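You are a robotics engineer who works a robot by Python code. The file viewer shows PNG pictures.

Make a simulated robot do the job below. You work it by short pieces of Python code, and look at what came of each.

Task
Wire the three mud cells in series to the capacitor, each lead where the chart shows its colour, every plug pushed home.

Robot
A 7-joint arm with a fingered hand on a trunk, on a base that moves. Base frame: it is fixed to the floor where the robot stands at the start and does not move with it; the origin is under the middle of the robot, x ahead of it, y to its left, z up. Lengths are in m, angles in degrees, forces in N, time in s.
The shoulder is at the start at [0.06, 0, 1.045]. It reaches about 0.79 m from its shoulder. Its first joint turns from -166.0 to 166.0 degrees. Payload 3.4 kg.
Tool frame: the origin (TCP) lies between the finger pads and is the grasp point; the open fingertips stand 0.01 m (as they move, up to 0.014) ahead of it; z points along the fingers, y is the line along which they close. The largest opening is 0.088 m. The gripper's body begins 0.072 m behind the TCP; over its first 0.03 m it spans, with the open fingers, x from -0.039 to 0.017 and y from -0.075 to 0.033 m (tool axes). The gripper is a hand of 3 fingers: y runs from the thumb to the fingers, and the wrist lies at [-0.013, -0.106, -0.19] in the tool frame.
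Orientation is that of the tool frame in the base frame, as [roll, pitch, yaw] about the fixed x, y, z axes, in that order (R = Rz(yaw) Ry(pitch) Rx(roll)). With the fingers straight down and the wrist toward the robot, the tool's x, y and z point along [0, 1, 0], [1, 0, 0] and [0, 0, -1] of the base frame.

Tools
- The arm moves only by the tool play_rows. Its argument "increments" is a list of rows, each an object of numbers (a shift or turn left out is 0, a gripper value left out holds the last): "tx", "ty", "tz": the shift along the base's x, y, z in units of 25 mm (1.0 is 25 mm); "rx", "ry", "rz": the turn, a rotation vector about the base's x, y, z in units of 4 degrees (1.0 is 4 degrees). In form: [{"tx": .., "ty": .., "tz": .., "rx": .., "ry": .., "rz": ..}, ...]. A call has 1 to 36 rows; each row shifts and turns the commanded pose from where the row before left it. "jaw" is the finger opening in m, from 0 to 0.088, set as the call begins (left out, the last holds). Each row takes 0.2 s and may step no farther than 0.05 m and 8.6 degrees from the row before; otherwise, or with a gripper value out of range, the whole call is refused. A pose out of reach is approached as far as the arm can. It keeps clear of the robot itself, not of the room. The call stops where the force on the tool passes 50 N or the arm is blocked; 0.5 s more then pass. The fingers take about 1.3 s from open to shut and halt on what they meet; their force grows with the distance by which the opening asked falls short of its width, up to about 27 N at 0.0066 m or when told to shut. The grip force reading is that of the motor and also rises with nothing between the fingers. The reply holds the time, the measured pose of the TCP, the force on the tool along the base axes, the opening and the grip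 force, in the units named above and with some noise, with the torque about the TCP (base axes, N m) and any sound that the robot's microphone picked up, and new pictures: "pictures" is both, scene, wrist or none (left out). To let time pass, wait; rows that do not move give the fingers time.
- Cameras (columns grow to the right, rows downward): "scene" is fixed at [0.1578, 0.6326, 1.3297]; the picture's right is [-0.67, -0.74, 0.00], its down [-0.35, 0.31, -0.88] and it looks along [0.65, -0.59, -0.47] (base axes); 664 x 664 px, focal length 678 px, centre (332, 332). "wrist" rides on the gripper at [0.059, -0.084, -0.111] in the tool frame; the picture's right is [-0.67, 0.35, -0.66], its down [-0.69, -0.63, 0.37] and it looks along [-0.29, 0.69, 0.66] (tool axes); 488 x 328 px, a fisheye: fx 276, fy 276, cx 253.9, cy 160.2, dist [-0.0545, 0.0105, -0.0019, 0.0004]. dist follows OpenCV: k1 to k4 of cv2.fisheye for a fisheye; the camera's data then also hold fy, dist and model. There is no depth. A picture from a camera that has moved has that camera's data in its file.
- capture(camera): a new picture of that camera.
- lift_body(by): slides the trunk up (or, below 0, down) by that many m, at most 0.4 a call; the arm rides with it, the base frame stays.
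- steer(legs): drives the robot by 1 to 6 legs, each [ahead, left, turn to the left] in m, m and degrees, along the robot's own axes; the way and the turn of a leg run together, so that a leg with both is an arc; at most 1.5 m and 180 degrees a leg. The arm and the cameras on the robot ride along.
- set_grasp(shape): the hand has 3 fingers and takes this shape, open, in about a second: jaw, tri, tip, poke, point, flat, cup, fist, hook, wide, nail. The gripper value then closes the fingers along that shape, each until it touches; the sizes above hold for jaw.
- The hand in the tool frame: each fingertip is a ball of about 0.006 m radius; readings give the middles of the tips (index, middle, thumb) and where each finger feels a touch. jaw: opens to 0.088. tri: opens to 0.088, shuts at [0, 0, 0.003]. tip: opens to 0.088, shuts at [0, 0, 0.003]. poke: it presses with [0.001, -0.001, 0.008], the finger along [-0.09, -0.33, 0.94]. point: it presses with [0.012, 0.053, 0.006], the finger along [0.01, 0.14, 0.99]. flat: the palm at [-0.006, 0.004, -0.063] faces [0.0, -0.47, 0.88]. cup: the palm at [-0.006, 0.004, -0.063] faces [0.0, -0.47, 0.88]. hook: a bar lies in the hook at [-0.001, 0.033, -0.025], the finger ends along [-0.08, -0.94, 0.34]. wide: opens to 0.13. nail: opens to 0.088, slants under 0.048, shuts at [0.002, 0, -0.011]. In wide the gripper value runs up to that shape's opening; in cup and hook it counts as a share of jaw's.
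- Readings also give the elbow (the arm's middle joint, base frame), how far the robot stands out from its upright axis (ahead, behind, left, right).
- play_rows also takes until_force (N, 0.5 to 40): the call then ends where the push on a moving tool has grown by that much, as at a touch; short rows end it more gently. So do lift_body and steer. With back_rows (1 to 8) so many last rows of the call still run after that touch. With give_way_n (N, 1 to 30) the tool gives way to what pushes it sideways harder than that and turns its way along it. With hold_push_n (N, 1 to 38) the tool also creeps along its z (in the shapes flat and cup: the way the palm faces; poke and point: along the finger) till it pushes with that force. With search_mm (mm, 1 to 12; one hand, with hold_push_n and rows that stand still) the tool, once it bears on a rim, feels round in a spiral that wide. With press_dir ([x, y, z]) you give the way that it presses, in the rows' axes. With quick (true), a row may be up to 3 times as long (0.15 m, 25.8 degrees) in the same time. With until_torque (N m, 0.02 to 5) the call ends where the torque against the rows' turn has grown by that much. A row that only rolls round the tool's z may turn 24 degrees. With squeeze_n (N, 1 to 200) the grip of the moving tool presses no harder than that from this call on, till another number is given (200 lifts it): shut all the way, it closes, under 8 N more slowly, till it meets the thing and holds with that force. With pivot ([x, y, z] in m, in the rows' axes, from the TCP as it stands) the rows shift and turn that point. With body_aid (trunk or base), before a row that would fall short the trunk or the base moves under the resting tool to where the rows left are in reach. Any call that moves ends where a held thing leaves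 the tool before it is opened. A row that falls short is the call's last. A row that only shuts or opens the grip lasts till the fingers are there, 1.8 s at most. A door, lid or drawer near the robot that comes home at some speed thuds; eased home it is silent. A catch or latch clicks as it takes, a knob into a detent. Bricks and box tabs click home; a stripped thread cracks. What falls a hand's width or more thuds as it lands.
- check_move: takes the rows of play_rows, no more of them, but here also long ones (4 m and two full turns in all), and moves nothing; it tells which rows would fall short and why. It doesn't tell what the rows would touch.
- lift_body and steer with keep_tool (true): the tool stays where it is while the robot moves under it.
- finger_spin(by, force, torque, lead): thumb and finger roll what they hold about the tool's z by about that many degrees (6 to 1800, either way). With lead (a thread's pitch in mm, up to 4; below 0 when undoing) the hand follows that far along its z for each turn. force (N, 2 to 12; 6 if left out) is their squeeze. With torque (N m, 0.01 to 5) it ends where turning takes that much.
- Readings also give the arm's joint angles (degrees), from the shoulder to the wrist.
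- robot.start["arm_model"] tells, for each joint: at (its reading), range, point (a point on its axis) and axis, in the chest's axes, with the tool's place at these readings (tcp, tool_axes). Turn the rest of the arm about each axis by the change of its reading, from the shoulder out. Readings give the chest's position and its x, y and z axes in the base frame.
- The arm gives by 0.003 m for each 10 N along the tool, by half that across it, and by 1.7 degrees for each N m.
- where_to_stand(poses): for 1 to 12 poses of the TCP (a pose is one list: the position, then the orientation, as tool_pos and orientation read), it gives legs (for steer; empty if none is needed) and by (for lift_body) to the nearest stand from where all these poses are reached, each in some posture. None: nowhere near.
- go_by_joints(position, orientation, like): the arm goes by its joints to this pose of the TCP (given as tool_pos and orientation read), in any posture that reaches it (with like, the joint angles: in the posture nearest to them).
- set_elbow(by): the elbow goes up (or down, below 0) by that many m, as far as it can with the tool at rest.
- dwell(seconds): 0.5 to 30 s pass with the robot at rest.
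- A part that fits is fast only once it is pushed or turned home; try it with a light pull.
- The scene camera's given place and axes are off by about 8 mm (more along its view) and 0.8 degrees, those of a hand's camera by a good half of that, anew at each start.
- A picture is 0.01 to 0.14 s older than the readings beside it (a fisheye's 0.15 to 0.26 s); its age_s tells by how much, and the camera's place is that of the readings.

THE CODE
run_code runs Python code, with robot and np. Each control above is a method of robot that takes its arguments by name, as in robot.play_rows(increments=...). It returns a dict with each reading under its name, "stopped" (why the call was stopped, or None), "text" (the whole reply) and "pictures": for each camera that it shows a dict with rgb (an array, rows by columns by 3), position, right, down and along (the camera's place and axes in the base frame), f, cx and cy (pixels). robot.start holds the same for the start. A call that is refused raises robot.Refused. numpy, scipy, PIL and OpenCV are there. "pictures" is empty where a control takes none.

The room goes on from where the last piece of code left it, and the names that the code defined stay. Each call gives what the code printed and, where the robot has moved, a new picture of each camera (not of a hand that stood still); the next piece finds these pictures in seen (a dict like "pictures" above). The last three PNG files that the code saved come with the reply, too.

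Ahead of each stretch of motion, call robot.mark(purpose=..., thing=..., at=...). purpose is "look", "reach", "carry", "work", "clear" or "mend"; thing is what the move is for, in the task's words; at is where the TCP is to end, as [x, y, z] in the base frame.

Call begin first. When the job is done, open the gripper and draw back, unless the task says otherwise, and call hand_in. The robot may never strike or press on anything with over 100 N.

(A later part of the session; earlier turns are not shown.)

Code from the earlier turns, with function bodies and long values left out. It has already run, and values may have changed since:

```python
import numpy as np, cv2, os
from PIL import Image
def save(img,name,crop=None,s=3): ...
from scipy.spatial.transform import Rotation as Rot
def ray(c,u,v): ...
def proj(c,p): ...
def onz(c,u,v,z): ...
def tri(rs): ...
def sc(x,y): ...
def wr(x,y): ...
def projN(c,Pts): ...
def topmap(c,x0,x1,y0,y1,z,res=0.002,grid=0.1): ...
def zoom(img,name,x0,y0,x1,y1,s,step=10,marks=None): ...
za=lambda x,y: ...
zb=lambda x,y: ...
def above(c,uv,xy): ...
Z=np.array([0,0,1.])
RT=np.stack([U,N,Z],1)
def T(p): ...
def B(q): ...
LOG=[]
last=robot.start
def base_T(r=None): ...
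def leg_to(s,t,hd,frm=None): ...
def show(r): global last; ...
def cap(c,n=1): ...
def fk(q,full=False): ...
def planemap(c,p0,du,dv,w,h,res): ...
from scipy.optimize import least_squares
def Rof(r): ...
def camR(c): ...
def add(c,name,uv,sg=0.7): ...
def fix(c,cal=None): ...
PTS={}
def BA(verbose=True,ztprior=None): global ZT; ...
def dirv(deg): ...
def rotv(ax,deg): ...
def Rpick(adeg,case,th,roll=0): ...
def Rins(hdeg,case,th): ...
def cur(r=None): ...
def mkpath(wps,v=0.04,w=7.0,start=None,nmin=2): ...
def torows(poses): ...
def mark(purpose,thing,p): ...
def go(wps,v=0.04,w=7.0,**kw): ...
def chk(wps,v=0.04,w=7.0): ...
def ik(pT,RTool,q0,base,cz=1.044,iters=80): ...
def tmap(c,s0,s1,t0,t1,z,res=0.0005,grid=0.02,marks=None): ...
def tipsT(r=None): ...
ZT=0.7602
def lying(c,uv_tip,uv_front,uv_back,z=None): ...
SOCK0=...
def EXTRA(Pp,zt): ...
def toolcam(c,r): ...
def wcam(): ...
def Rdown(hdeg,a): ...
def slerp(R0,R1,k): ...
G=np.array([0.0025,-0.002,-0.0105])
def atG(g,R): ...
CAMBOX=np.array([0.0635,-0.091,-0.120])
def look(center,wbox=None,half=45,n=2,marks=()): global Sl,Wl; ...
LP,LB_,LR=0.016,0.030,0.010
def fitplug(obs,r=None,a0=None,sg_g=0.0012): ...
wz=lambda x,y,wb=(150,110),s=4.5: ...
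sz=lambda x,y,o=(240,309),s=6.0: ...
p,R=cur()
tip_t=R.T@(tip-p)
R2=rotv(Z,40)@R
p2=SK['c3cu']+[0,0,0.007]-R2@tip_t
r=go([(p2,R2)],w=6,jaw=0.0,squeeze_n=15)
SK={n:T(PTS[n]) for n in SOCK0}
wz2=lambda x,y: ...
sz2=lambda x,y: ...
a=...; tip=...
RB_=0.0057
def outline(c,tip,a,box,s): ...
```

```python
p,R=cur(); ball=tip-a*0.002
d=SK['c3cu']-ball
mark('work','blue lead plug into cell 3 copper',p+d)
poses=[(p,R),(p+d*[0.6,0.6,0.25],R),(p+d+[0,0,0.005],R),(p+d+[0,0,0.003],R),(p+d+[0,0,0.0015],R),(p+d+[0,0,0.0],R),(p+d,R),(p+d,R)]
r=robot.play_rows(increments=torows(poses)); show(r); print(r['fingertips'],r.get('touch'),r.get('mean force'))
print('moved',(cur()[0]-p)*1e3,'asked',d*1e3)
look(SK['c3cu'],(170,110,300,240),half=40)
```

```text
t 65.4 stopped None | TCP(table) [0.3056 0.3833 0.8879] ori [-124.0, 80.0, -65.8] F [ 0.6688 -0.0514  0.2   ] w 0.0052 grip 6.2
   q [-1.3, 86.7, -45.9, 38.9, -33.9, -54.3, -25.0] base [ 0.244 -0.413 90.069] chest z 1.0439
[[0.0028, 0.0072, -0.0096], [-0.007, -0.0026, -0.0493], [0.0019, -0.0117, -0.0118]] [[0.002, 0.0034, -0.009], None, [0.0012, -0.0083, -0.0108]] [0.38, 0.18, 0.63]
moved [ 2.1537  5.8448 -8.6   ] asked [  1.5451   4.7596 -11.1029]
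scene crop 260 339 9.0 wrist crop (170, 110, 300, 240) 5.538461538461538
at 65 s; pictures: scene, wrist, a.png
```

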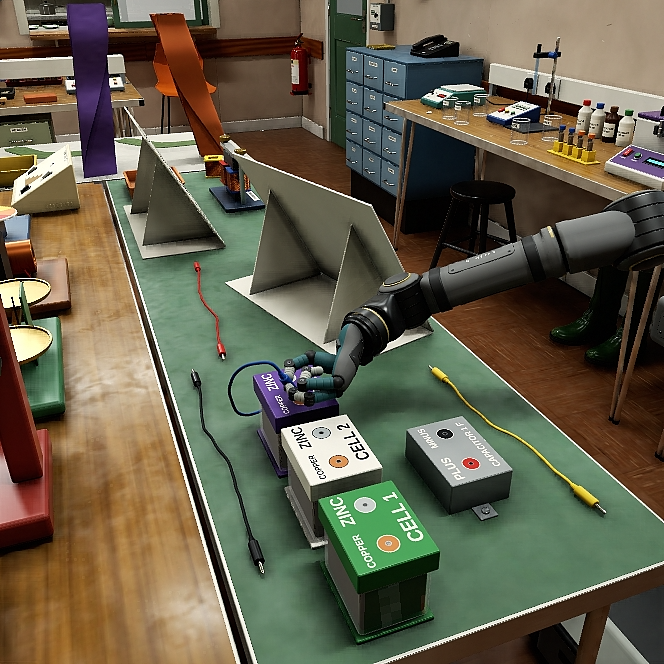

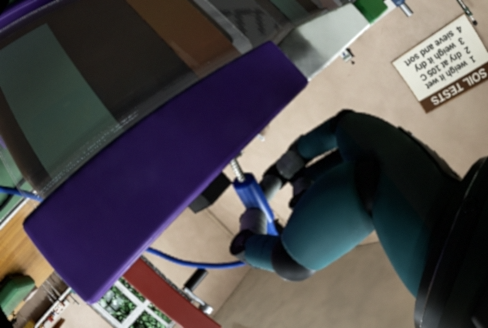

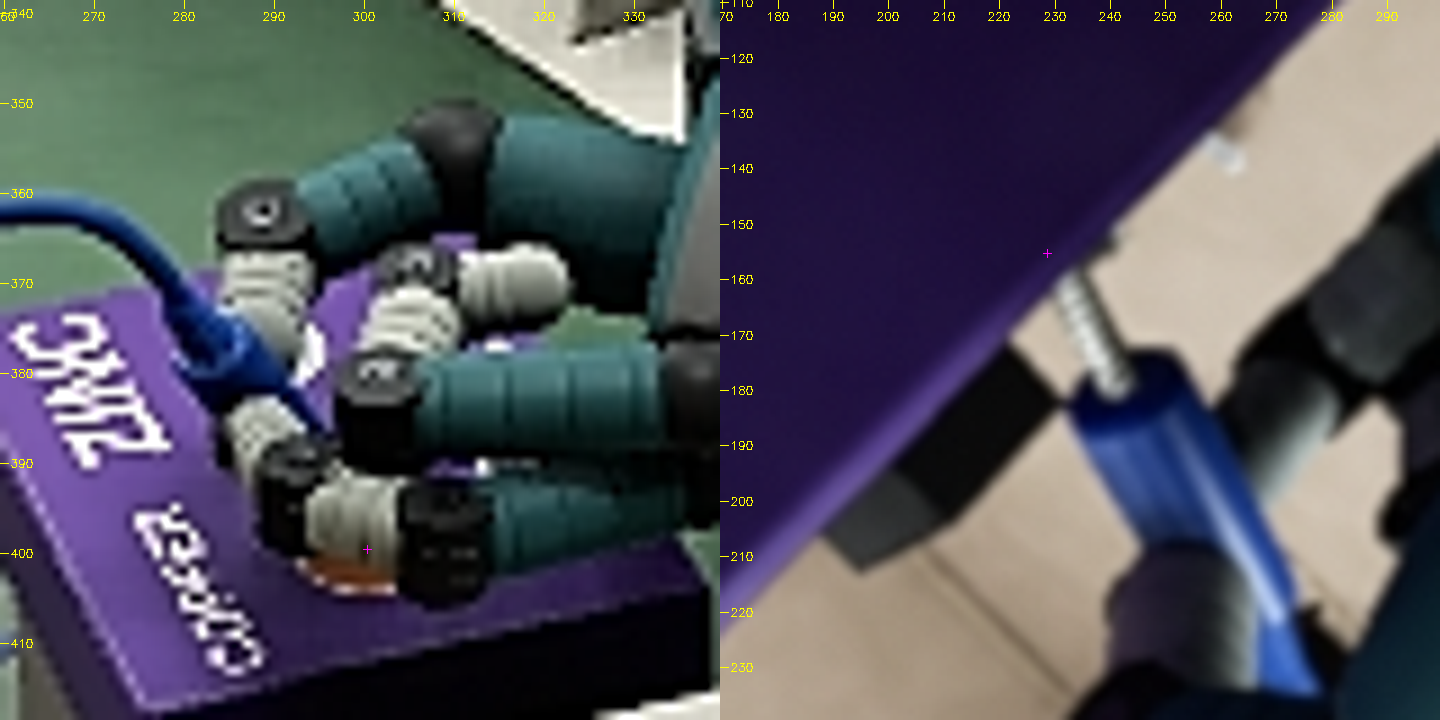

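```python
def fitplug(obs,r=None,a0=None,sg_g=0.0012,dg=None,lines=()):
    r=r or last; p,R=cur(r); ft=np.array(r['fingertips']); g0=p+R@((ft[0]+ft[2])/2)
    a0=np.array([0,0,-1.]) if a0 is None else a0
    cs={id(o[0]):fix(o[0]) for o in list(obs)+list(lines)}
    def un(x):
        a=x[3:6]/np.linalg.norm(x[3:6]); return x[:3],a
    def res(x):
        tip,a=un(x); e=g0-tip; d=-e@a
        rr=[(proj(cs[id(c)],B(tip-a*l))-[u,v])/sg for c,l,u,v,sg in obs]+[(e+a*d)/sg_g,[(np.linalg.norm(x[3:6])-1)*100]]
        if dg: rr.append([(d-dg)/0.0008])
        for c,u,v,sg in lines:
            A=proj(cs[id(c)],B(tip)); Bq=proj(cs[id(c)],B(tip-a*0.046)); n=(Bq-A)[::-1]*[1,-1]; n/=np.linalg.norm(n); rr.append([(np.array([u,v])-A)@n/sg])
        return np.concatenate(rr)
    s=least_squares(res,np.r_[g0+a0*0.033,a0],x_scale=[.001]*3+[.03]*3)
    tip,a=un(s.x); sd=np.sqrt(np.diag(np.linalg.inv(s.jac.T@s.jac)))
    print('tip',tip,'+-',(sd[:3]*1e3).round(1),'axis',a,'tilt',round(np.degrees(np.arccos(-a[2])),1),'tool axis',R.T@a,'grasp at',round((tip-g0)@a,4),'res',s.fun.round(1))
    return tip,a
tip,a=fitplug([(Wl,LP,*wz2(1121,391),0.5),(Sl,LP+LB_,*sz2(215,356),0.6),(Sl,LP+LB_+LR,*sz2(178,303),0.8)],dg=0.0345,lines=[(Wl,*wz2(1068,275),0.4),(Wl,*wz2(1205,535),0.7)],a0=a)
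Image.fromarray(np.hstack([outline(Sl,tip,a,(270,350,330,410),12),outline(Wl,tip,a,(185,125,305,245),6)])).save('a.png')
print('tip-socket',(tip-SK['c3cu'])*1e3,'ball',(tip-a*0.002-SK['c3cu'])*1e3)
```

```text
tip [0.3077 0.3548 0.8555] +- [0.8 1.1 0.3] axis [ 0.0659 -0.5024 -0.8621] tilt 30.4 tool axis [ 0.9175 -0.02   -0.3972] grasp at 0.036 res [ 1.6 -0.7 -0.8 -1.3 -0.7  0.   0.7 -0.6  0.4  0.   1.8  0.9  0.3]
tip-socket [-0.0086 -1.0813 -0.333 ] ball [-0.1405 -0.0765  1.3912]
at 65 s; pictures: a.png
```

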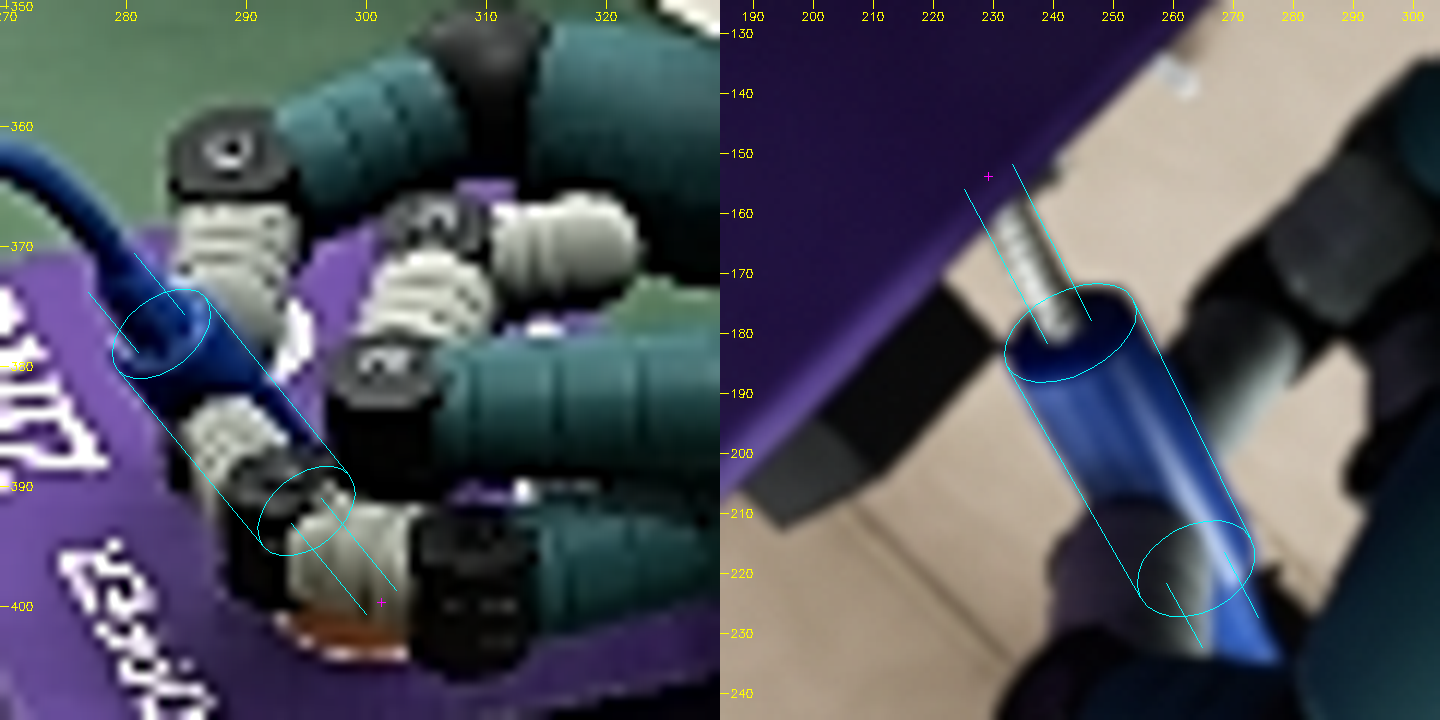

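```python
def gpt(r=None):
    r=r or last; p,R=cur(r); ft=np.array(r['fingertips']); return p+R@((ft[0]+ft[2])/2)
p,R=cur(); g=gpt(); S=SK['c3cu']; e=g-S; L0=np.linalg.norm(e); ph0=np.degrees(np.arccos(e[2]/L0)); hz=e*[1,1,0]/np.linalg.norm(e[:2]); print(L0,ph0,hz)
def arc(ph,L): return S+L*(hz*np.sin(np.radians(ph))+Z*np.cos(np.radians(ph)))
poses=[(p,R)]+[(p+arc(ph,L0-dl)-g,R) for ph,dl in [(ph0-1,0.0015),(ph0-3,0.003),(ph0-7,0.0035),(ph0-11,0.004),(ph0-15,0.004),(ph0-15,0.004),(ph0-15,0.004)]]
mark('work','blue lead plug into cell 3 copper',poses[-1][0])
r=robot.play_rows(increments=torows(poses)); show(r); print(r['fingertips'],r.get('touch'),r.get('mean force'))
print('moved',(cur()[0]-p)*1e3,'asked',(poses[-1][0]-p)*1e3,'g-S',(gpt()-S)*1e3)
look(SK['c3cu'],(170,110,300,240),half=40)
```

```text
0.035176503736001584 27.77691423720736 [-0.0911  0.9958  0.    ]
t 66.9 stopped None | TCP(table) [0.3043 0.3745 0.8882] ori [-123.6, 80.1, -65.3] F [-0.199   2.0786  3.    ] w 0.0049 grip 15.1
   q [-3.7, 83.9, -45.4, 46.3, -32.9, -57.3, -27.8] base [ 0.244 -0.413 90.069] chest z 1.044
[[0.0028, 0.0072, -0.0096], [-0.007, -0.0026, -0.0493], [0.0019, -0.0119, -0.0119]] [[0.0021, 0.0037, -0.0097], None, [0.0017, -0.0071, -0.0108]] [-0.35, 1.96, 3.2]
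moved [-1.2618 -8.8288  0.3   ] asked [ 0.8654 -9.459  -0.7185] g-S [-2.646   7.4348 31.4188]
scene crop 260 339 9.0 wrist crop (170, 110, 300, 240) 5.538461538461538
at 67 s; pictures: scene, wrist, a.png
```

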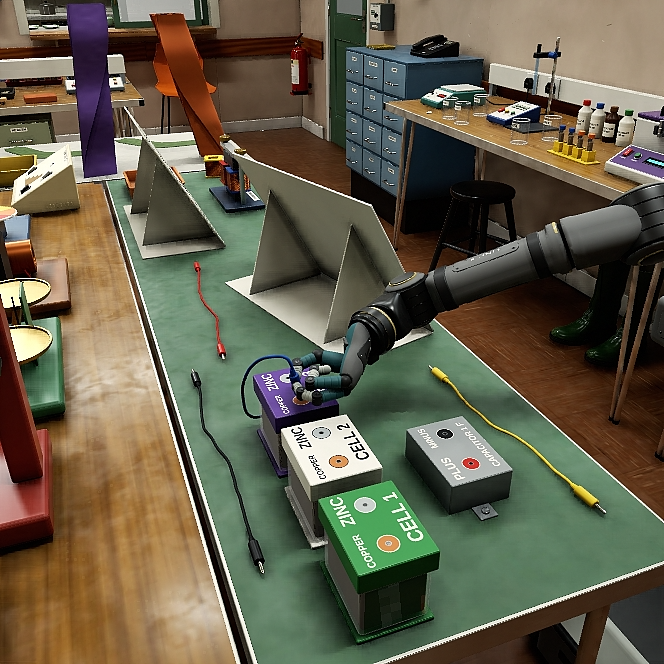

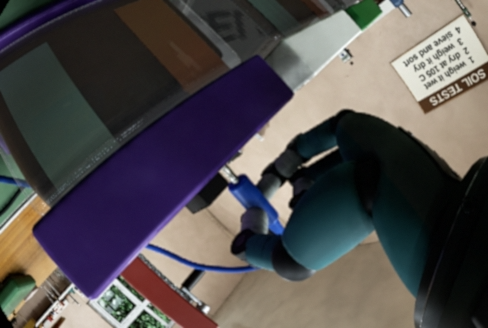

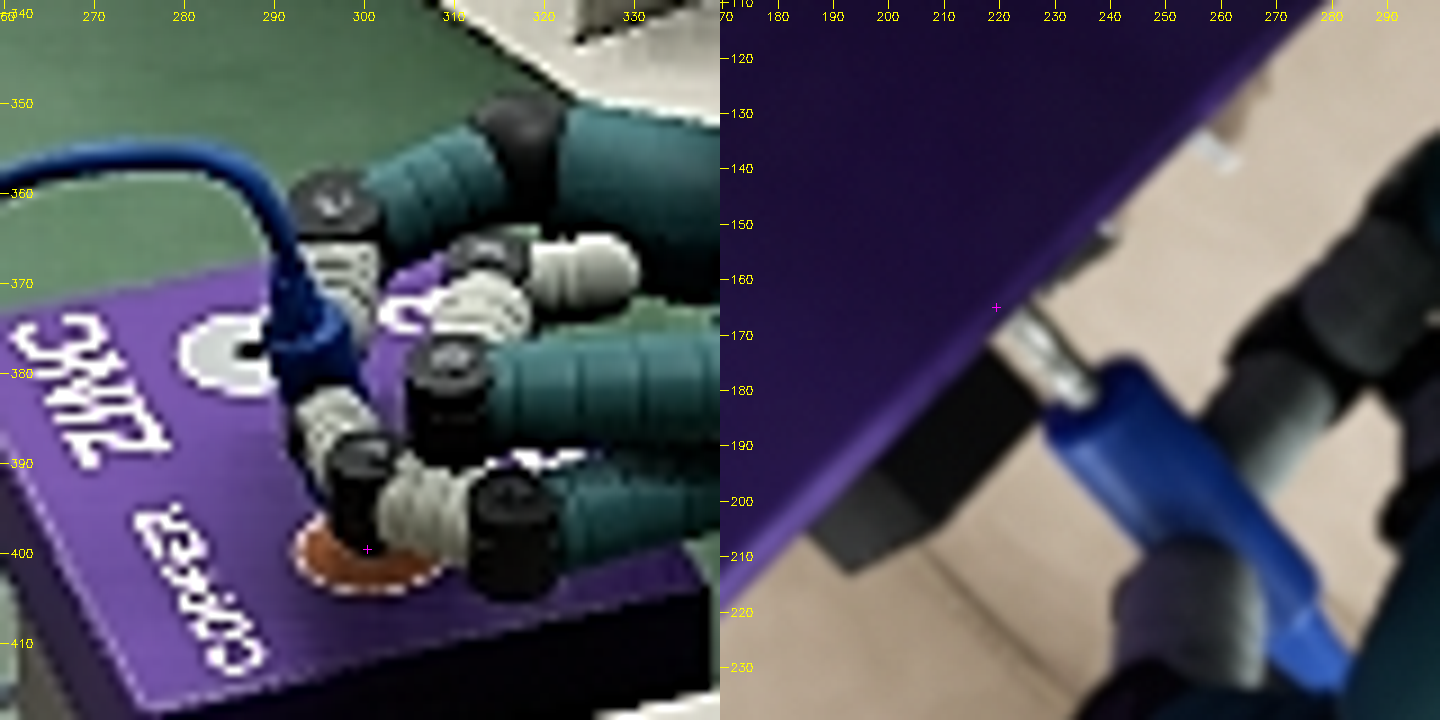

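```python
p,R=cur(); g=gpt(); tgt=S+[0,0,0.029]
poses=[(p,R)]+[(p+(tgt-g)*[k,k,kz],R) for k,kz in [(0.25,0),(0.55,0.1),(0.85,0.4),(1,0.8),(1,1),(1,1),(1,1)]]
mark('work','blue lead plug into cell 3 copper',poses[-1][0])
r=robot.play_rows(increments=torows(poses)); show(r); print(r['fingertips'],r.get('touch'),RT.T@r.get('mean force'))
print('moved',(cur()[0]-p)*1e3,'asked',(poses[-1][0]-p)*1e3,'g-S',(gpt()-S)*1e3)
look(SK['c3cu'],(170,110,300,240),half=40)
```

```text
t 68.4 stopped None | TCP(table) [0.306  0.366  0.8843] ori [-123.6, 80.1, -65.3] F [-1.5676  1.197   2.7   ] w 0.0049 grip 14.1
   q [-4.9, 82.6, -45.2, 50.5, -32.4, -59.3, -29.5] base [ 0.244 -0.413 90.069] chest z 1.044
[[0.0028, 0.0072, -0.0096], [-0.007, -0.0026, -0.0493], [0.0028, -0.0117, -0.012]] [[0.0032, 0.0043, -0.0099], None, [0.0021, -0.0063, -0.0123]] [-1.4805  1.8048  2.97  ]
moved [ 1.6331 -8.5131 -3.9   ] asked [ 2.646  -7.4348 -2.4188] g-S [-1.0628 -1.1645 27.0659]
scene crop 260 339 9.0 wrist crop (170, 110, 300, 240) 5.538461538461538
at 68 s; pictures: scene, wrist, a.png
```

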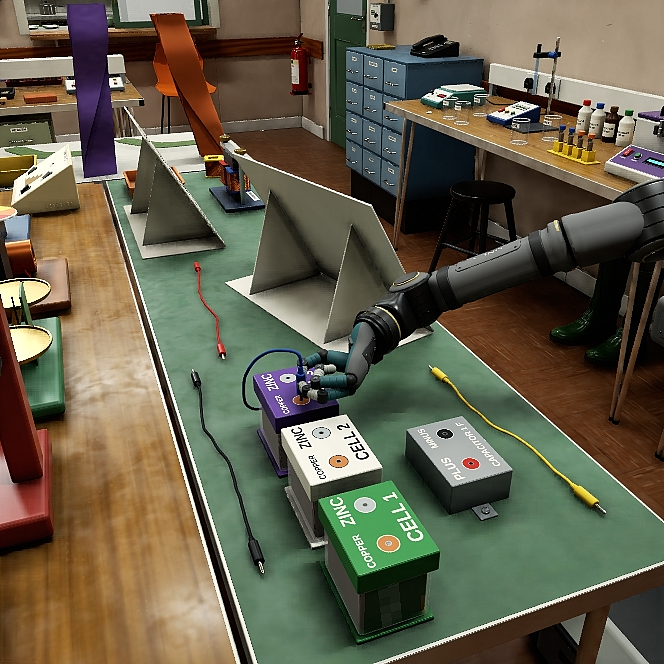

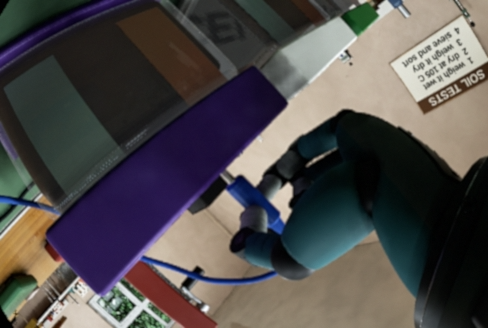

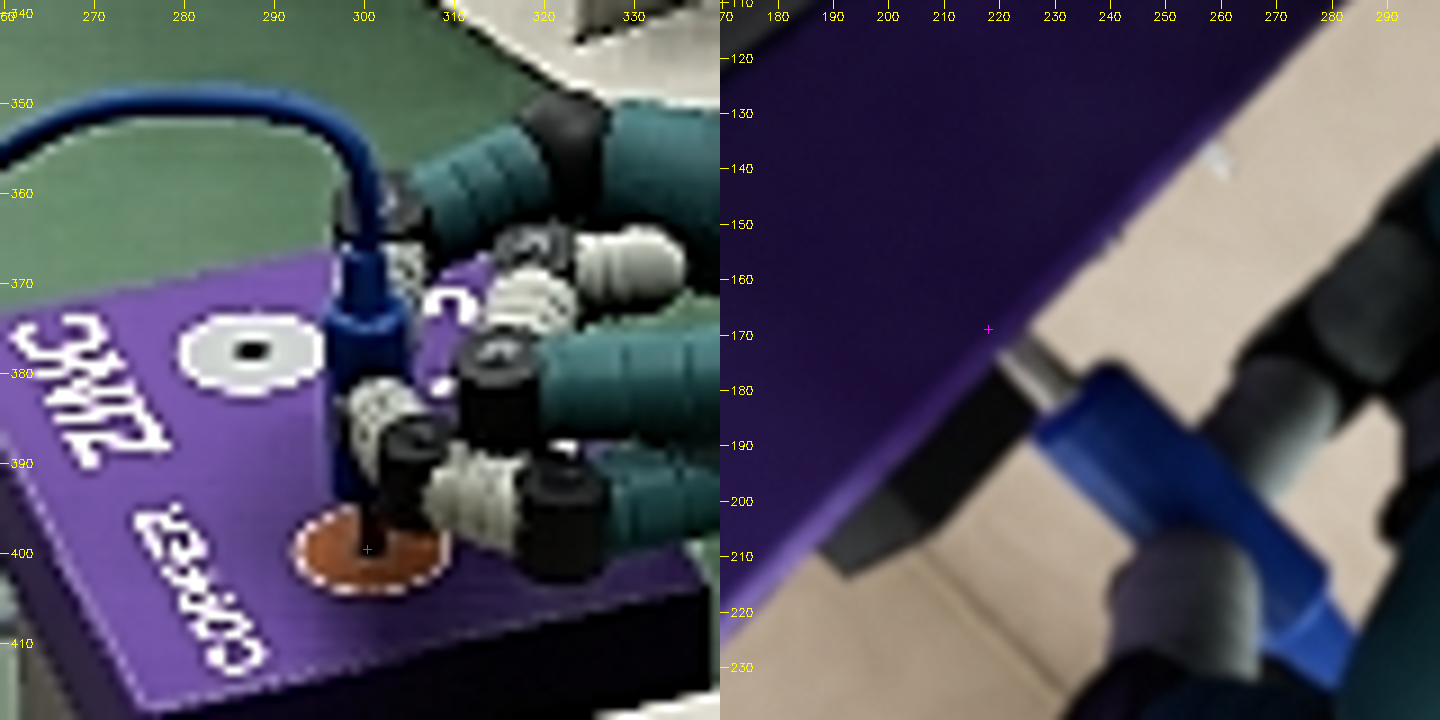

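```python
p,R=cur(); g=gpt(); gt=R.T@(g-p)
Rn=Rdown(80,[np.cos(np.radians(14)),0.02,np.sin(np.radians(14))])
print(np.degrees(Rot.from_matrix(Rn@R.T).as_rotvec()))
g1=g+[-0.0003,0.001,-0.003]
poses=[(p,R)]
for k in (0.2,0.5,0.8,1.0):
    Rk=slerp(R,Rn,k); poses.append((g+(g1-g)*k-Rk@gt,Rk))
for dz in (0.002,0.004,0.0055,0.007,0.0085,0.010): poses.append((g1-Rn@gt-[0,0,dz],Rn))
mark('work','blue lead plug into cell 3 copper',poses[-1][0])
r=robot.play_rows(increments=torows(poses),until_force=12); show(r); print(r['fingertips'],r.get('touch')); print(r['text'][-250:])
print('g-S',(gpt()-S)*1e3)
look(SK['c3cu'],(170,110,300,240),half=40)
```

```text
[-7.1879  8.3645 -1.2731]
t 70.9 stopped None | TCP(table) [0.3081 0.3658 0.872 ] ori [-176.9, 76.2, -119.0] F [0.192  1.9139 8.4   ] w 0.005 grip 14.6
   q [-2.6, 83.7, -44.0, 46.2, -37.0, -57.3, -15.9] base [ 0.244 -0.413 90.069] chest z 1.045
[[0.0028, 0.0072, -0.0096], [-0.007, -0.0026, -0.0493], [0.0012, -0.0112, -0.0119]] [[0.0029, 0.0037, -0.0097], None, [0.0015, -0.0076, -0.0126]]
 up): [-0.518, 0.072]
robot x, y, heading: [0.3676, -0.5185, 67.9]
stands out: [0.779, 0.268, 0.28, 0.278]
chest position: [0.3653, -0.517, 1.045]
chest axes: [[0.3752, 0.9269, 0.0005], [-0.9269, 0.3752, -0.0004], [-0.0006, -0.0003, 1.0]]
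heard: snap
g-S [ 0.4363 -1.1052 16.8185]
scene crop 260 339 9.0 wrist crop (170, 110, 300, 240) 5.538461538461538
at 71 s; pictures: scene, wrist, a.png
```

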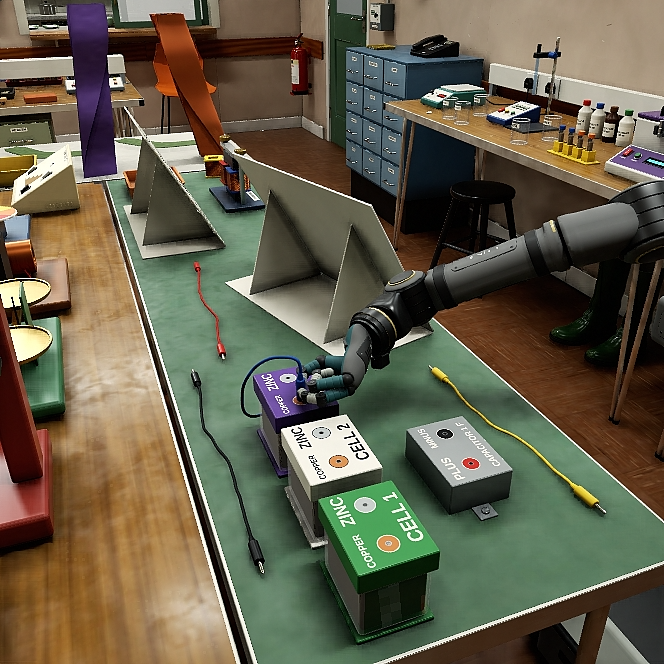

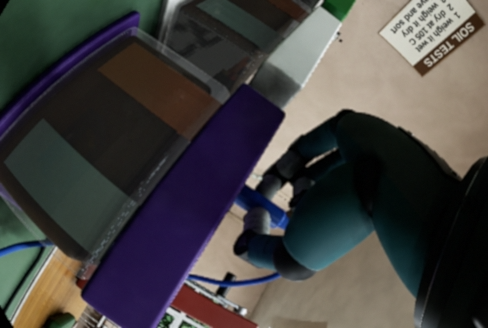

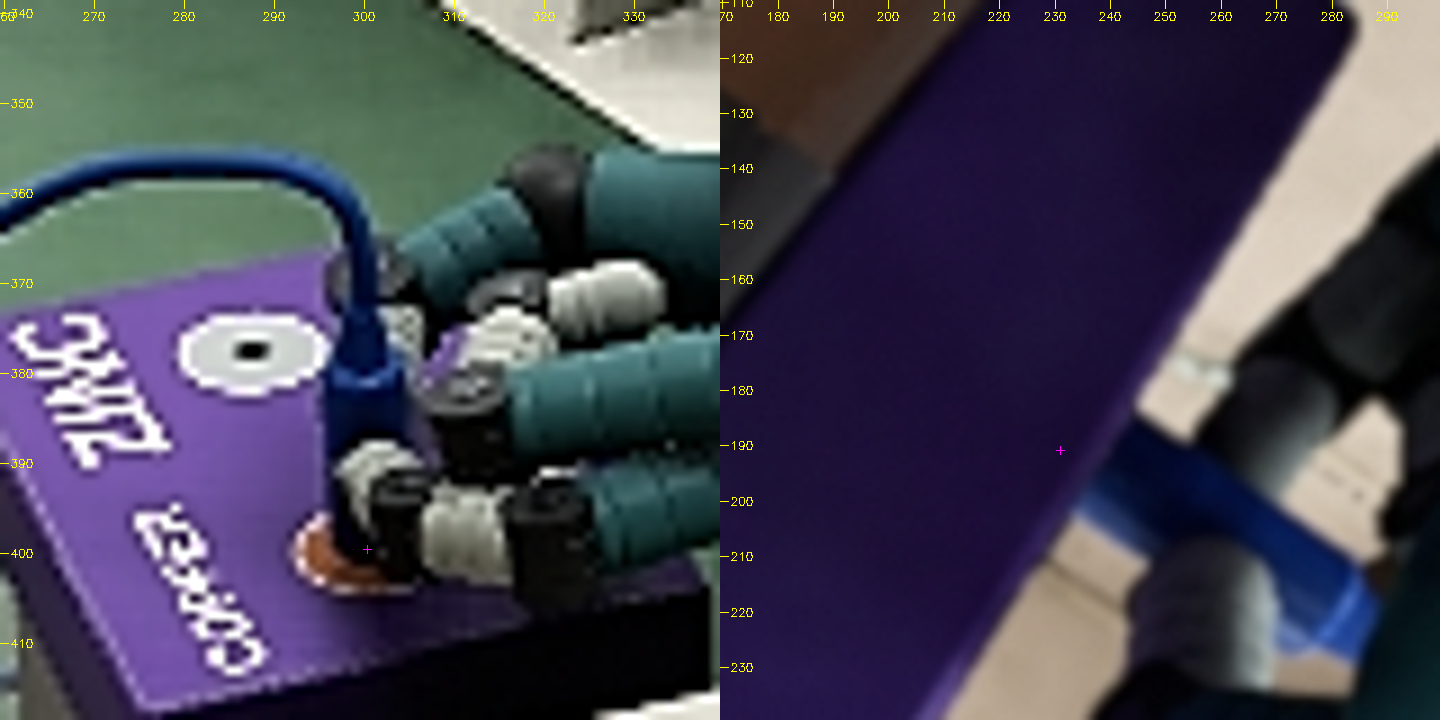

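```python
p,R=cur(); mark('work','blue lead plug, light pull',p+[0,0,0.003])
r=robot.play_rows(increments=[{'tz':0.06},{'tz':0.06},{},{},{}]); show(r); print(RT.T@r.get('mean force'),'g-S',(gpt()-S)*1e3,r['text'][-60:])
look(SK['c3cu'],(170,110,300,240),half=40)
```

```text
t 71.9 stopped None | TCP(table) [0.3086 0.3663 0.8733] ori [-176.5, 76.1, -118.6] F [-0.4322  0.7957  3.8   ] w 0.005 grip 14.9
   q [-2.7, 83.4, -44.0, 46.7, -37.2, -57.4, -15.8] base [ 0.244 -0.413 90.069] chest z 1.045
[0.014  1.2907 3.53  ] g-S [ 0.9107 -0.9566 17.908 ] 9, 0.0], [-0.9269, 0.3752, -0.0005], [-0.0004, 0.0002, 1.0]]
scene crop 260 339 9.0 wrist crop (170, 110, 300, 240) 5.538461538461538
at 72 s; pictures: scene, wrist, a.png
```

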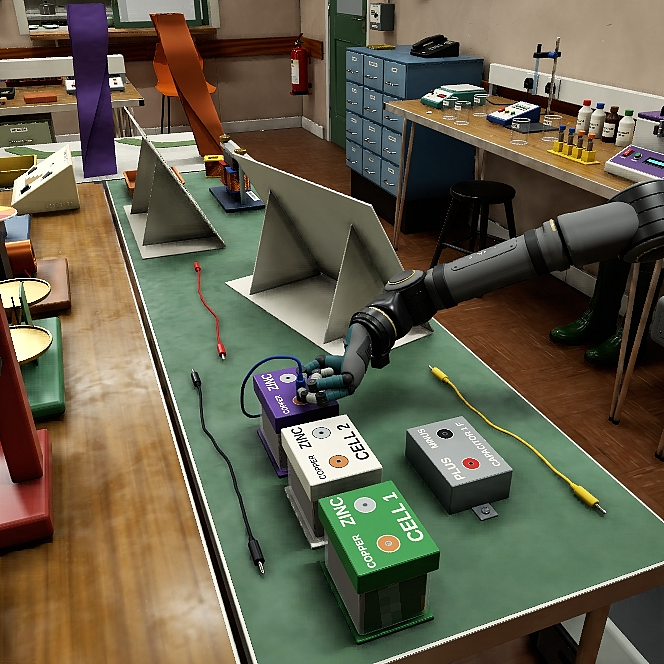

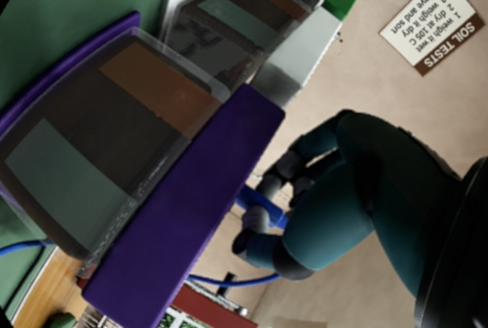

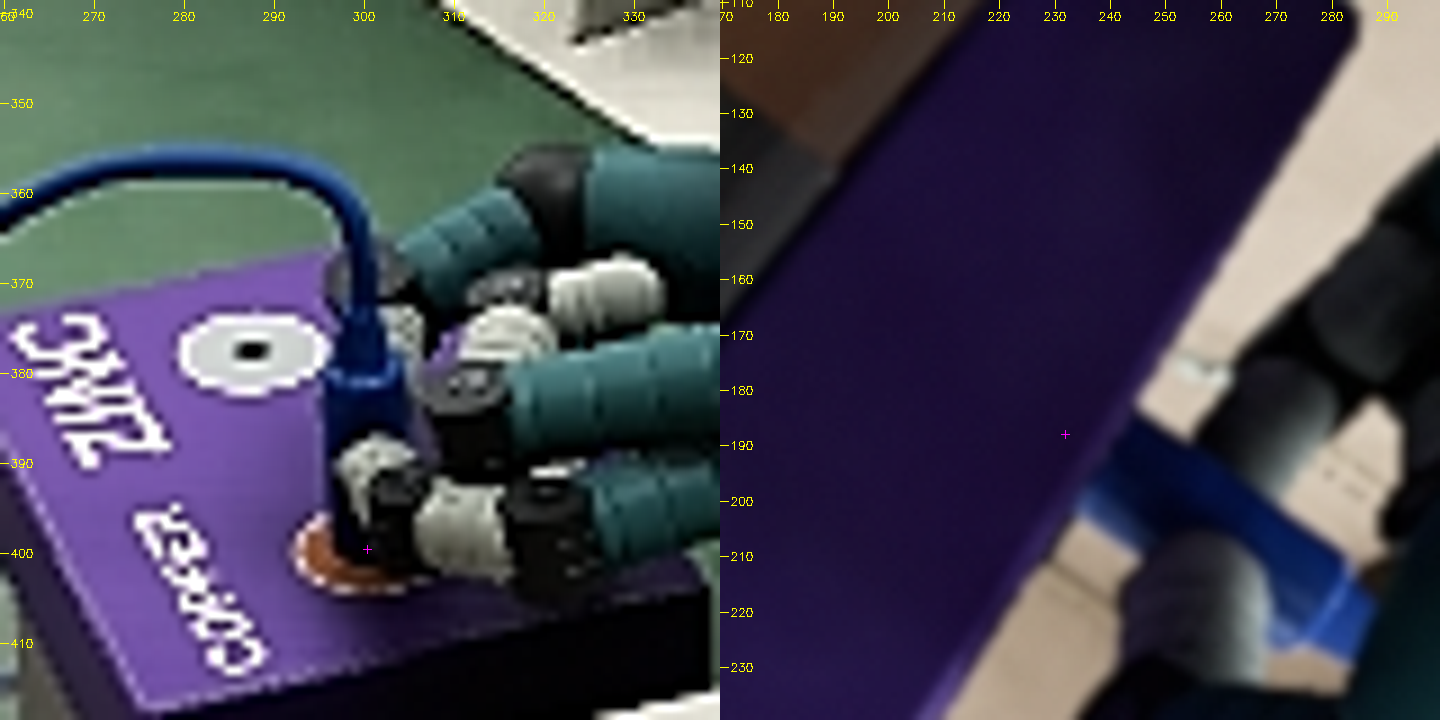

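```python
r=robot.play_rows(increments=[{'tz':0.066},{'tz':0.066},{},{},{}]); show(r); print(RT.T@r.get('mean force'),'g-S',(gpt()-S)*1e3,r['text'][-60:])
look(SK['c3cu'],(170,110,300,240),half=40)
```

```text
t 73.0 stopped None | TCP(table) [0.3074 0.3664 0.8741] ori [-175.5, 76.0, -117.7] F [-0.0892 -0.5762 -2.4   ] w 0.0055 grip 6.7
   q [-2.9, 83.1, -44.1, 47.0, -37.2, -57.4, -15.9] base [ 0.244 -0.413 90.069] chest z 1.0438
[ 0.1842 -0.0545 -1.05  ] g-S [ 0.3451 -0.3695 18.2963] 0.0004], [-0.9269, 0.3752, -0.0003], [-0.0002, 0.0005, 1.0]]
scene crop 260 339 9.0 wrist crop (170, 110, 300, 240) 5.538461538461538
at 73 s; pictures: scene, wrist, a.png
```

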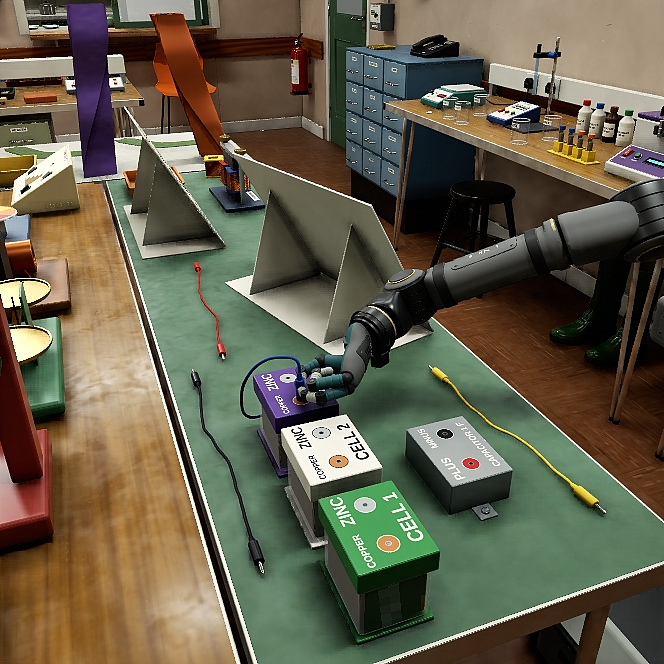

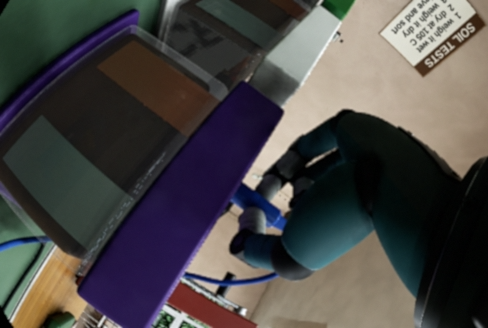

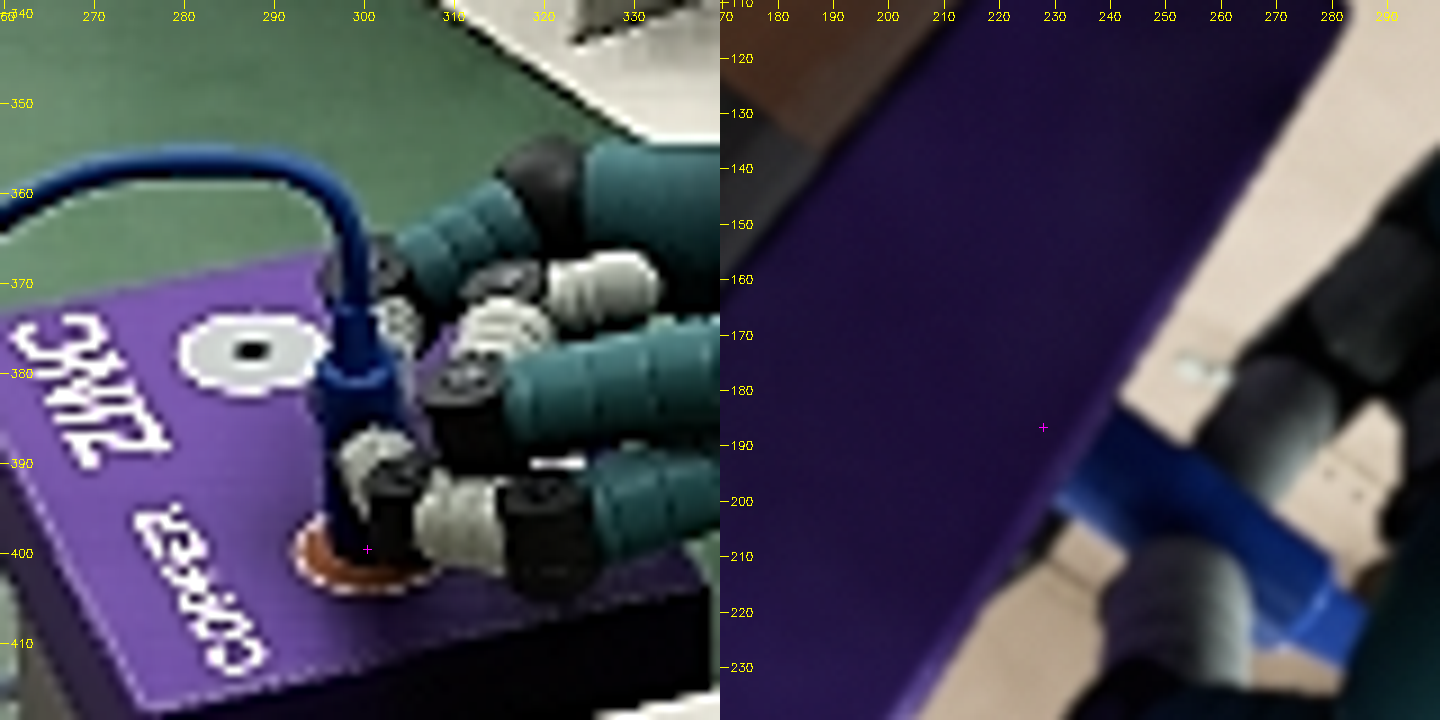

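```python
Wq=LOG[0][0]
for uv in [(0,182),(8,178),(30,174)]: print(T(onz(fix(Wq),*uv,ZT+0.006)))
for uv in [(0,250),(25,243),(45,239)]: print(T(onz(fix(Wl),*uv,ZT+0.006)))
Image.fromarray(np.hstack([tmap(Wq,0.3,0.6,0.2,0.52,ZT+0.005,0.0005),tmap(Wl,0.3,0.6,0.2,0.52,ZT+0.005,0.0005)])).save('a.png')
Image.fromarray(tmap(Sl,0.3,0.7,0.1,0.52,ZT+0.005,0.0005)).save('b.png')
```

```text
[0.4553 0.3627 0.7669]
[0.4528 0.3721 0.7669]
[0.4561 0.4058 0.7669]
[0.4188 0.3889 0.7669]
[0.4075 0.4179 0.7669]
[0.3977 0.4491 0.7669]
at 73 s; pictures: a.png, b.png
```

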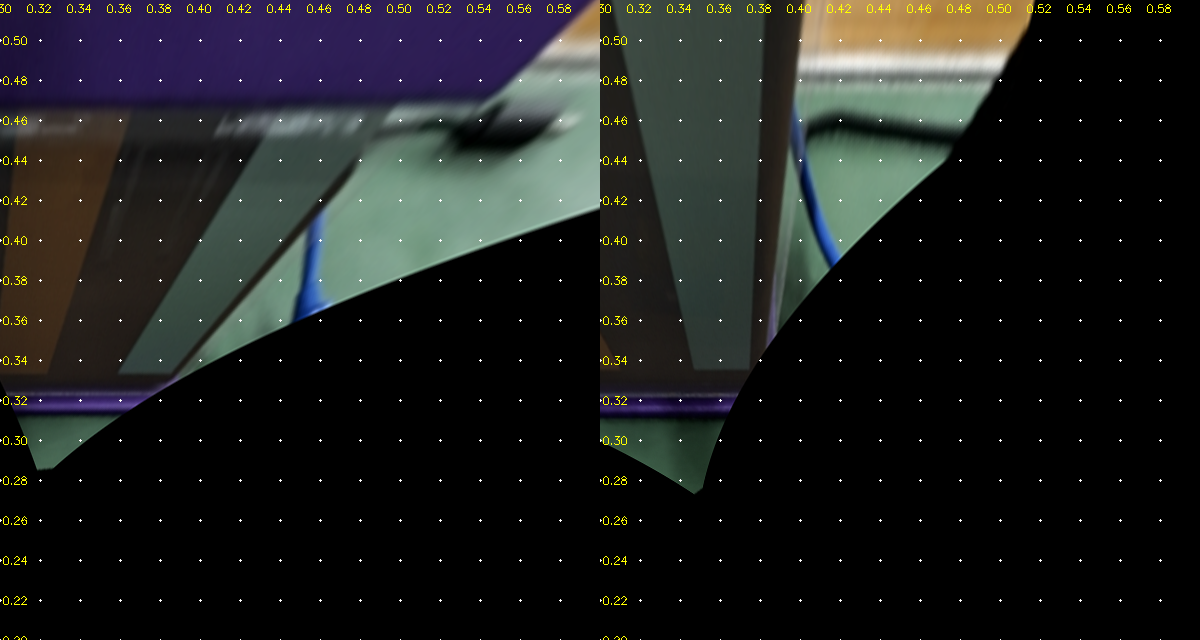

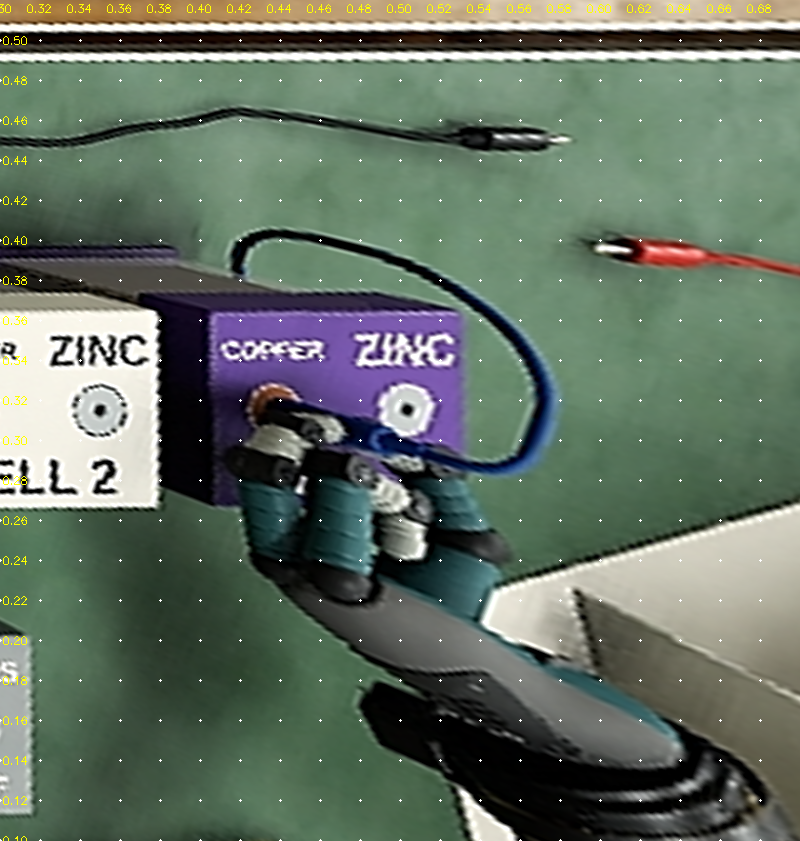

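```python
p,R=cur()
mark('clear','blue lead plug',p-dirv(80)*0.04)
r=robot.play_rows(increments=[{}],jaw=0.026,squeeze_n=200); show(r)
p,R=cur(); Rv=Rpick(0,'A',0)
wp=[(p-dirv(80)*0.035+[0,0,0.008],R),(np.array([0.33,0.275,0.91]),slerp(R,Rv,0.3)),(np.array([0.40,0.23,0.915]),Rv)]
q=last['joint angles']
for pp,RR in mkpath(wp)[::3]:
    q,e1,e2,pts=ik(pp,RR,q,base_T()); print(q.round(0),round(e1,4),'wrist',pts[5].round(3),'cam',(pp+RR@CAMBOX).round(3))
chk(wp);
```

```text
t 74.6 stopped None | TCP(table) [0.3072 0.3664 0.8739] ori [-176.1, 76.0, -118.2] F [-0.1097 -0.2607  0.9   ] w 0.0261 grip 0.0
   q [-2.9, 83.0, -44.1, 47.0, -37.3, -57.4, -15.8] base [ 0.244 -0.413 90.069] chest z 1.0438
[ -3.  83. -44.  47. -37. -57. -16.] 0.0 wrist [0.38  0.17  0.934] cam [0.375 0.221 0.843]
[-14.  68. -44.  77. -35. -63. -19.] 0.0 wrist [0.365 0.114 0.958] cam [0.357 0.16  0.864]
[-18.  57. -45.  90. -40. -55.  -4.] 0.0 wrist [0.359 0.085 0.999] cam [0.34  0.117 0.902]
[-18.  51. -44.  92. -49. -43.  16.] 0.0 wrist [0.357 0.079 1.03 ] cam [0.324 0.1   0.933]
[-14.  46. -41.  90. -67. -33.  46.] 0.0 wrist [0.365 0.083 1.059] cam [0.316 0.098 0.968]
[-12.  48. -43.  83. -93. -34.  88.] 0.0 wrist [0.383 0.099 1.085] cam [0.319 0.111 1.003]
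[ -10.   55.  -50.   71. -105.  -46.  120.] 0.0 wrist [0.409 0.121 1.103] cam [0.334 0.135 1.032]
19 every row is in reach
fingertips at the last pose, as now bent (base frame): [[0.761, 0.037, 0.926], [0.761, 0.013, 0.956], [0.747, 0.0, 0.927]]
at 75 s; pictures: scene, wrist
```

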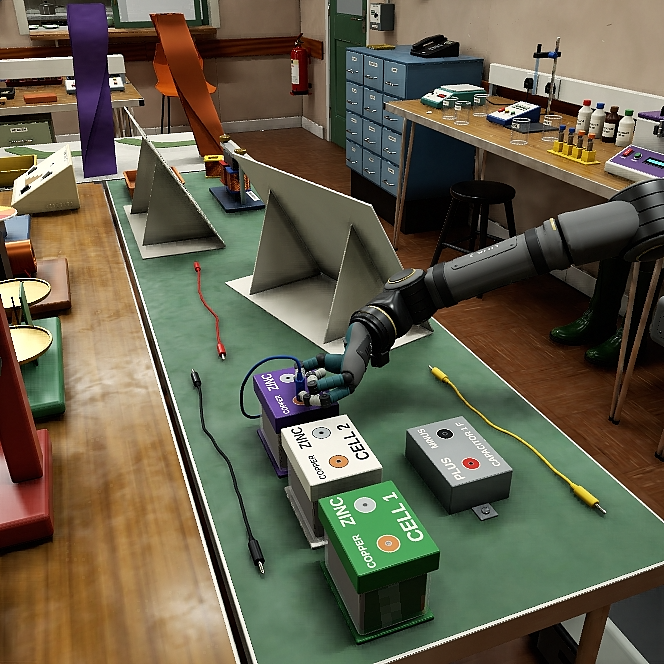

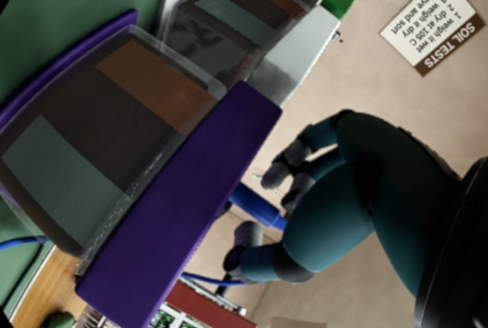

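```python
def sim(wp,base=None,q=None,start=None,every=3,v=0.04,w=7,cz=1.044):
    q=last['joint angles'] if q is None else q; base=base or base_T(); P_=mkpath(wp,v,w,start)
    for i,(pp,RR) in enumerate(P_):
        q,e1,e2,pts=ik(pp,RR,q,base,cz)
        if i%every==0 or i==len(P_)-1: print(i,q.round(0),'err',round(e1,4),round(e2,1),'elbow',pts[3].round(2),'wrist',pts[5].round(3),'cam',(pp+RR@CAMBOX).round(3))
    return q
p,R=cur()
p1=p-dirv(80)*0.05+[0,0,0.025]
base=(0.25,-0.23,90)
q=last['joint angles']
for k in np.linspace(0,1,8): q,e1,e2,pts=ik(p1,R,q,(0.244,-0.413+k*0.183,90))
print(q.round(0))
Rv=Rpick(-45,'A',0)
for mid in (Rdown(40,[1,0,0.7]),Rdown(20,[1,0,1.0]),slerp(R,Rv,0.5)):
    print('--'); sim([atG([0.37,0.29,0.93],mid),atG([0.44,0.31,0.87],Rv)],base,q,(p1,R))
r=robot.check_move(increments=[{'tz':0.4}]); print(r.keys())
```

```text
[-25.  51. -50. 125. -39. -90. -44.]
--
0 [-26.  51. -50. 125. -38. -89. -44.] err 0.0001 0.0 elbow [0.18 0.04 1.19] wrist [0.371 0.121 0.959] cam [0.366 0.172 0.868]
3 [-32.  44. -55. 131. -35. -77. -36.] err 0.0 0.0 elbow [0.17 0.01 1.22] wrist [0.36  0.108 0.988] cam [0.36  0.15  0.893]
6 [-40.  34. -61. 133. -33. -53. -26.] err 0.0 0.0 elbow [ 0.17 -0.03  1.25] wrist [0.343 0.109 1.028] cam [0.344 0.137 0.927]
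9 [-42.  30. -62. 130. -27. -34. -15.] err 0.0 0.0 elbow [ 0.17 -0.04  1.26] wrist [0.33  0.128 1.049] cam [0.323 0.149 0.947]
12 [-38.  30. -58. 125. -21. -23.  -4.] err 0.0 0.0 elbow [ 0.18 -0.04  1.26] wrist [0.333 0.145 1.057] cam [0.31  0.171 0.959]
15 [-31.  30. -51. 120. -15. -12.   8.] err 0.0 0.0 elbow [ 0.2  -0.03  1.26] wrist [0.341 0.167 1.063] cam [0.306 0.202 0.971]
18 [-21.  32. -43. 113.  -9.  -1.  18.] err 0.0 0.0 elbow [ 0.21 -0.01  1.25] wrist [0.354 0.192 1.063] cam [0.312 0.239 0.98 ]
21 [-12.  36. -36. 105.   0.   9.  26.] err 0.0 0.0 elbow [0.23 0.01 1.24] wrist [0.371 0.217 1.055] cam [0.327 0.277 0.982]
23 [-10.  38. -34. 102.   4.  13.  29.] err 0.0001 0.0 elbow [0.24 0.01 1.23] wrist [0.377 0.226 1.049] cam [0.334 0.29  0.98 ]
--
0 [-26.  51. -50. 125. -38. -89. -44.] err 0.0001 0.0 elbow [0.18 0.04 1.19] wrist [0.371 0.121 0.959] cam [0.366 0.172 0.868]
3 [-32.  44. -54. 131. -33. -77. -36.] err 0.0 0.0 elbow [0.17 0.01 1.22] wrist [0.351 0.108 0.984] cam [0.349 0.151 0.889]
6 [-41.  34. -58. 134. -27. -54. -28.] err 0.0 0.0 elbow [ 0.17 -0.03  1.25] wrist [0.324 0.108 1.019] cam [0.323 0.139 0.919]
9 [-47.  28. -61. 131. -19. -29. -22.] err 0.0 0.0 elbow [ 0.17 -0.05  1.27] wrist [0.303 0.13  1.051] cam [0.298 0.149 0.948]
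12 [-44.  28. -59. 123. -11. -11. -14.] err 0.0 0.0 elbow [ 0.17 -0.05  1.27] wrist [0.301 0.16  1.071] cam [0.285 0.176 0.969]
15 [-36.  30. -53. 118.  -3.  -3.  -4.] err 0.0 0.0 elbow [ 0.19 -0.03  1.26] wrist [0.317 0.179 1.074] cam [0.285 0.206 0.979]
18 [-27.  33. -47. 112.   6.   4.   5.] err 0.0 0.0 elbow [ 0.2  -0.01  1.25] wrist [0.339 0.199 1.069] cam [0.298 0.241 0.984]
21 [-17.  38. -41. 105.  15.  11.  13.] err 0.0 0.0 elbow [0.22 0.01 1.23] wrist [0.366 0.219 1.056] cam [0.322 0.277 0.982]
23 [-14.  40. -39. 102.  19.  13.  17.] err 0.0 0.0 elbow [0.23 0.02 1.23] wrist [0.377 0.226 1.049] cam [0.334 0.29  0.98 ]
--
0 [-26.  51. -50. 125. -38. -89. -44.] err 0.0001 0.0 elbow [0.18 0.04 1.19] wrist [0.371 0.121 0.959] cam [0.366 0.172 0.868]
3 [-28.  45. -50. 130. -32. -83. -36.] err 0.0 0.0 elbow [0.18 0.02 1.21] wrist [0.36  0.106 0.971] cam [0.35  0.153 0.879]
6 [-30.  37. -50. 135. -24. -70. -26.] err 0.0 0.0 elbow [ 0.19 -0.01  1.24] wrist [0.343 0.096 0.99 ] cam [0.324 0.141 0.898]
9 [-32.  29. -50. 135. -15. -54. -17.] err 0.0 0.0 elbow [ 0.19 -0.03  1.26] wrist [0.328 0.101 1.011] cam [0.301 0.146 0.921]
12 [-33.  25. -49. 132.  -5. -37. -10.] err 0.0 0.0 elbow [ 0.2  -0.05  1.27] wrist [0.322 0.12  1.035] cam [0.287 0.167 0.948]
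15 [-31.  27. -48. 125.   4. -20.  -2.] err 0.0 0.0 elbow [ 0.2  -0.04  1.27] wrist [0.326 0.149 1.051] cam [0.286 0.201 0.969]
18 [-24.  32. -44. 115.  12.  -4.   7.] err 0.0 0.0 elbow [ 0.21 -0.02  1.25] wrist [0.344 0.185 1.056] cam [0.301 0.243 0.98 ]
21 [-15.  39. -40. 103.  20.  12.  14.] err 0.0 0.0 elbow [0.22 0.01 1.23] wrist [0.373 0.221 1.051] cam [0.329 0.285 0.98 ]
22 [-14.  40. -40. 102.  21.  13.  15.] err 0.0001 0.0 elbow [0.22 0.02 1.23] wrist [0.377 0.226 1.049] cam [0.334 0.29  0.98 ]
dict_keys(['stopped', 'text', 'every row is in reach', 'fingertips at the last pose, as now bent (base frame)', 'pictures'])
at 75 s; pictures: scene, wrist
```

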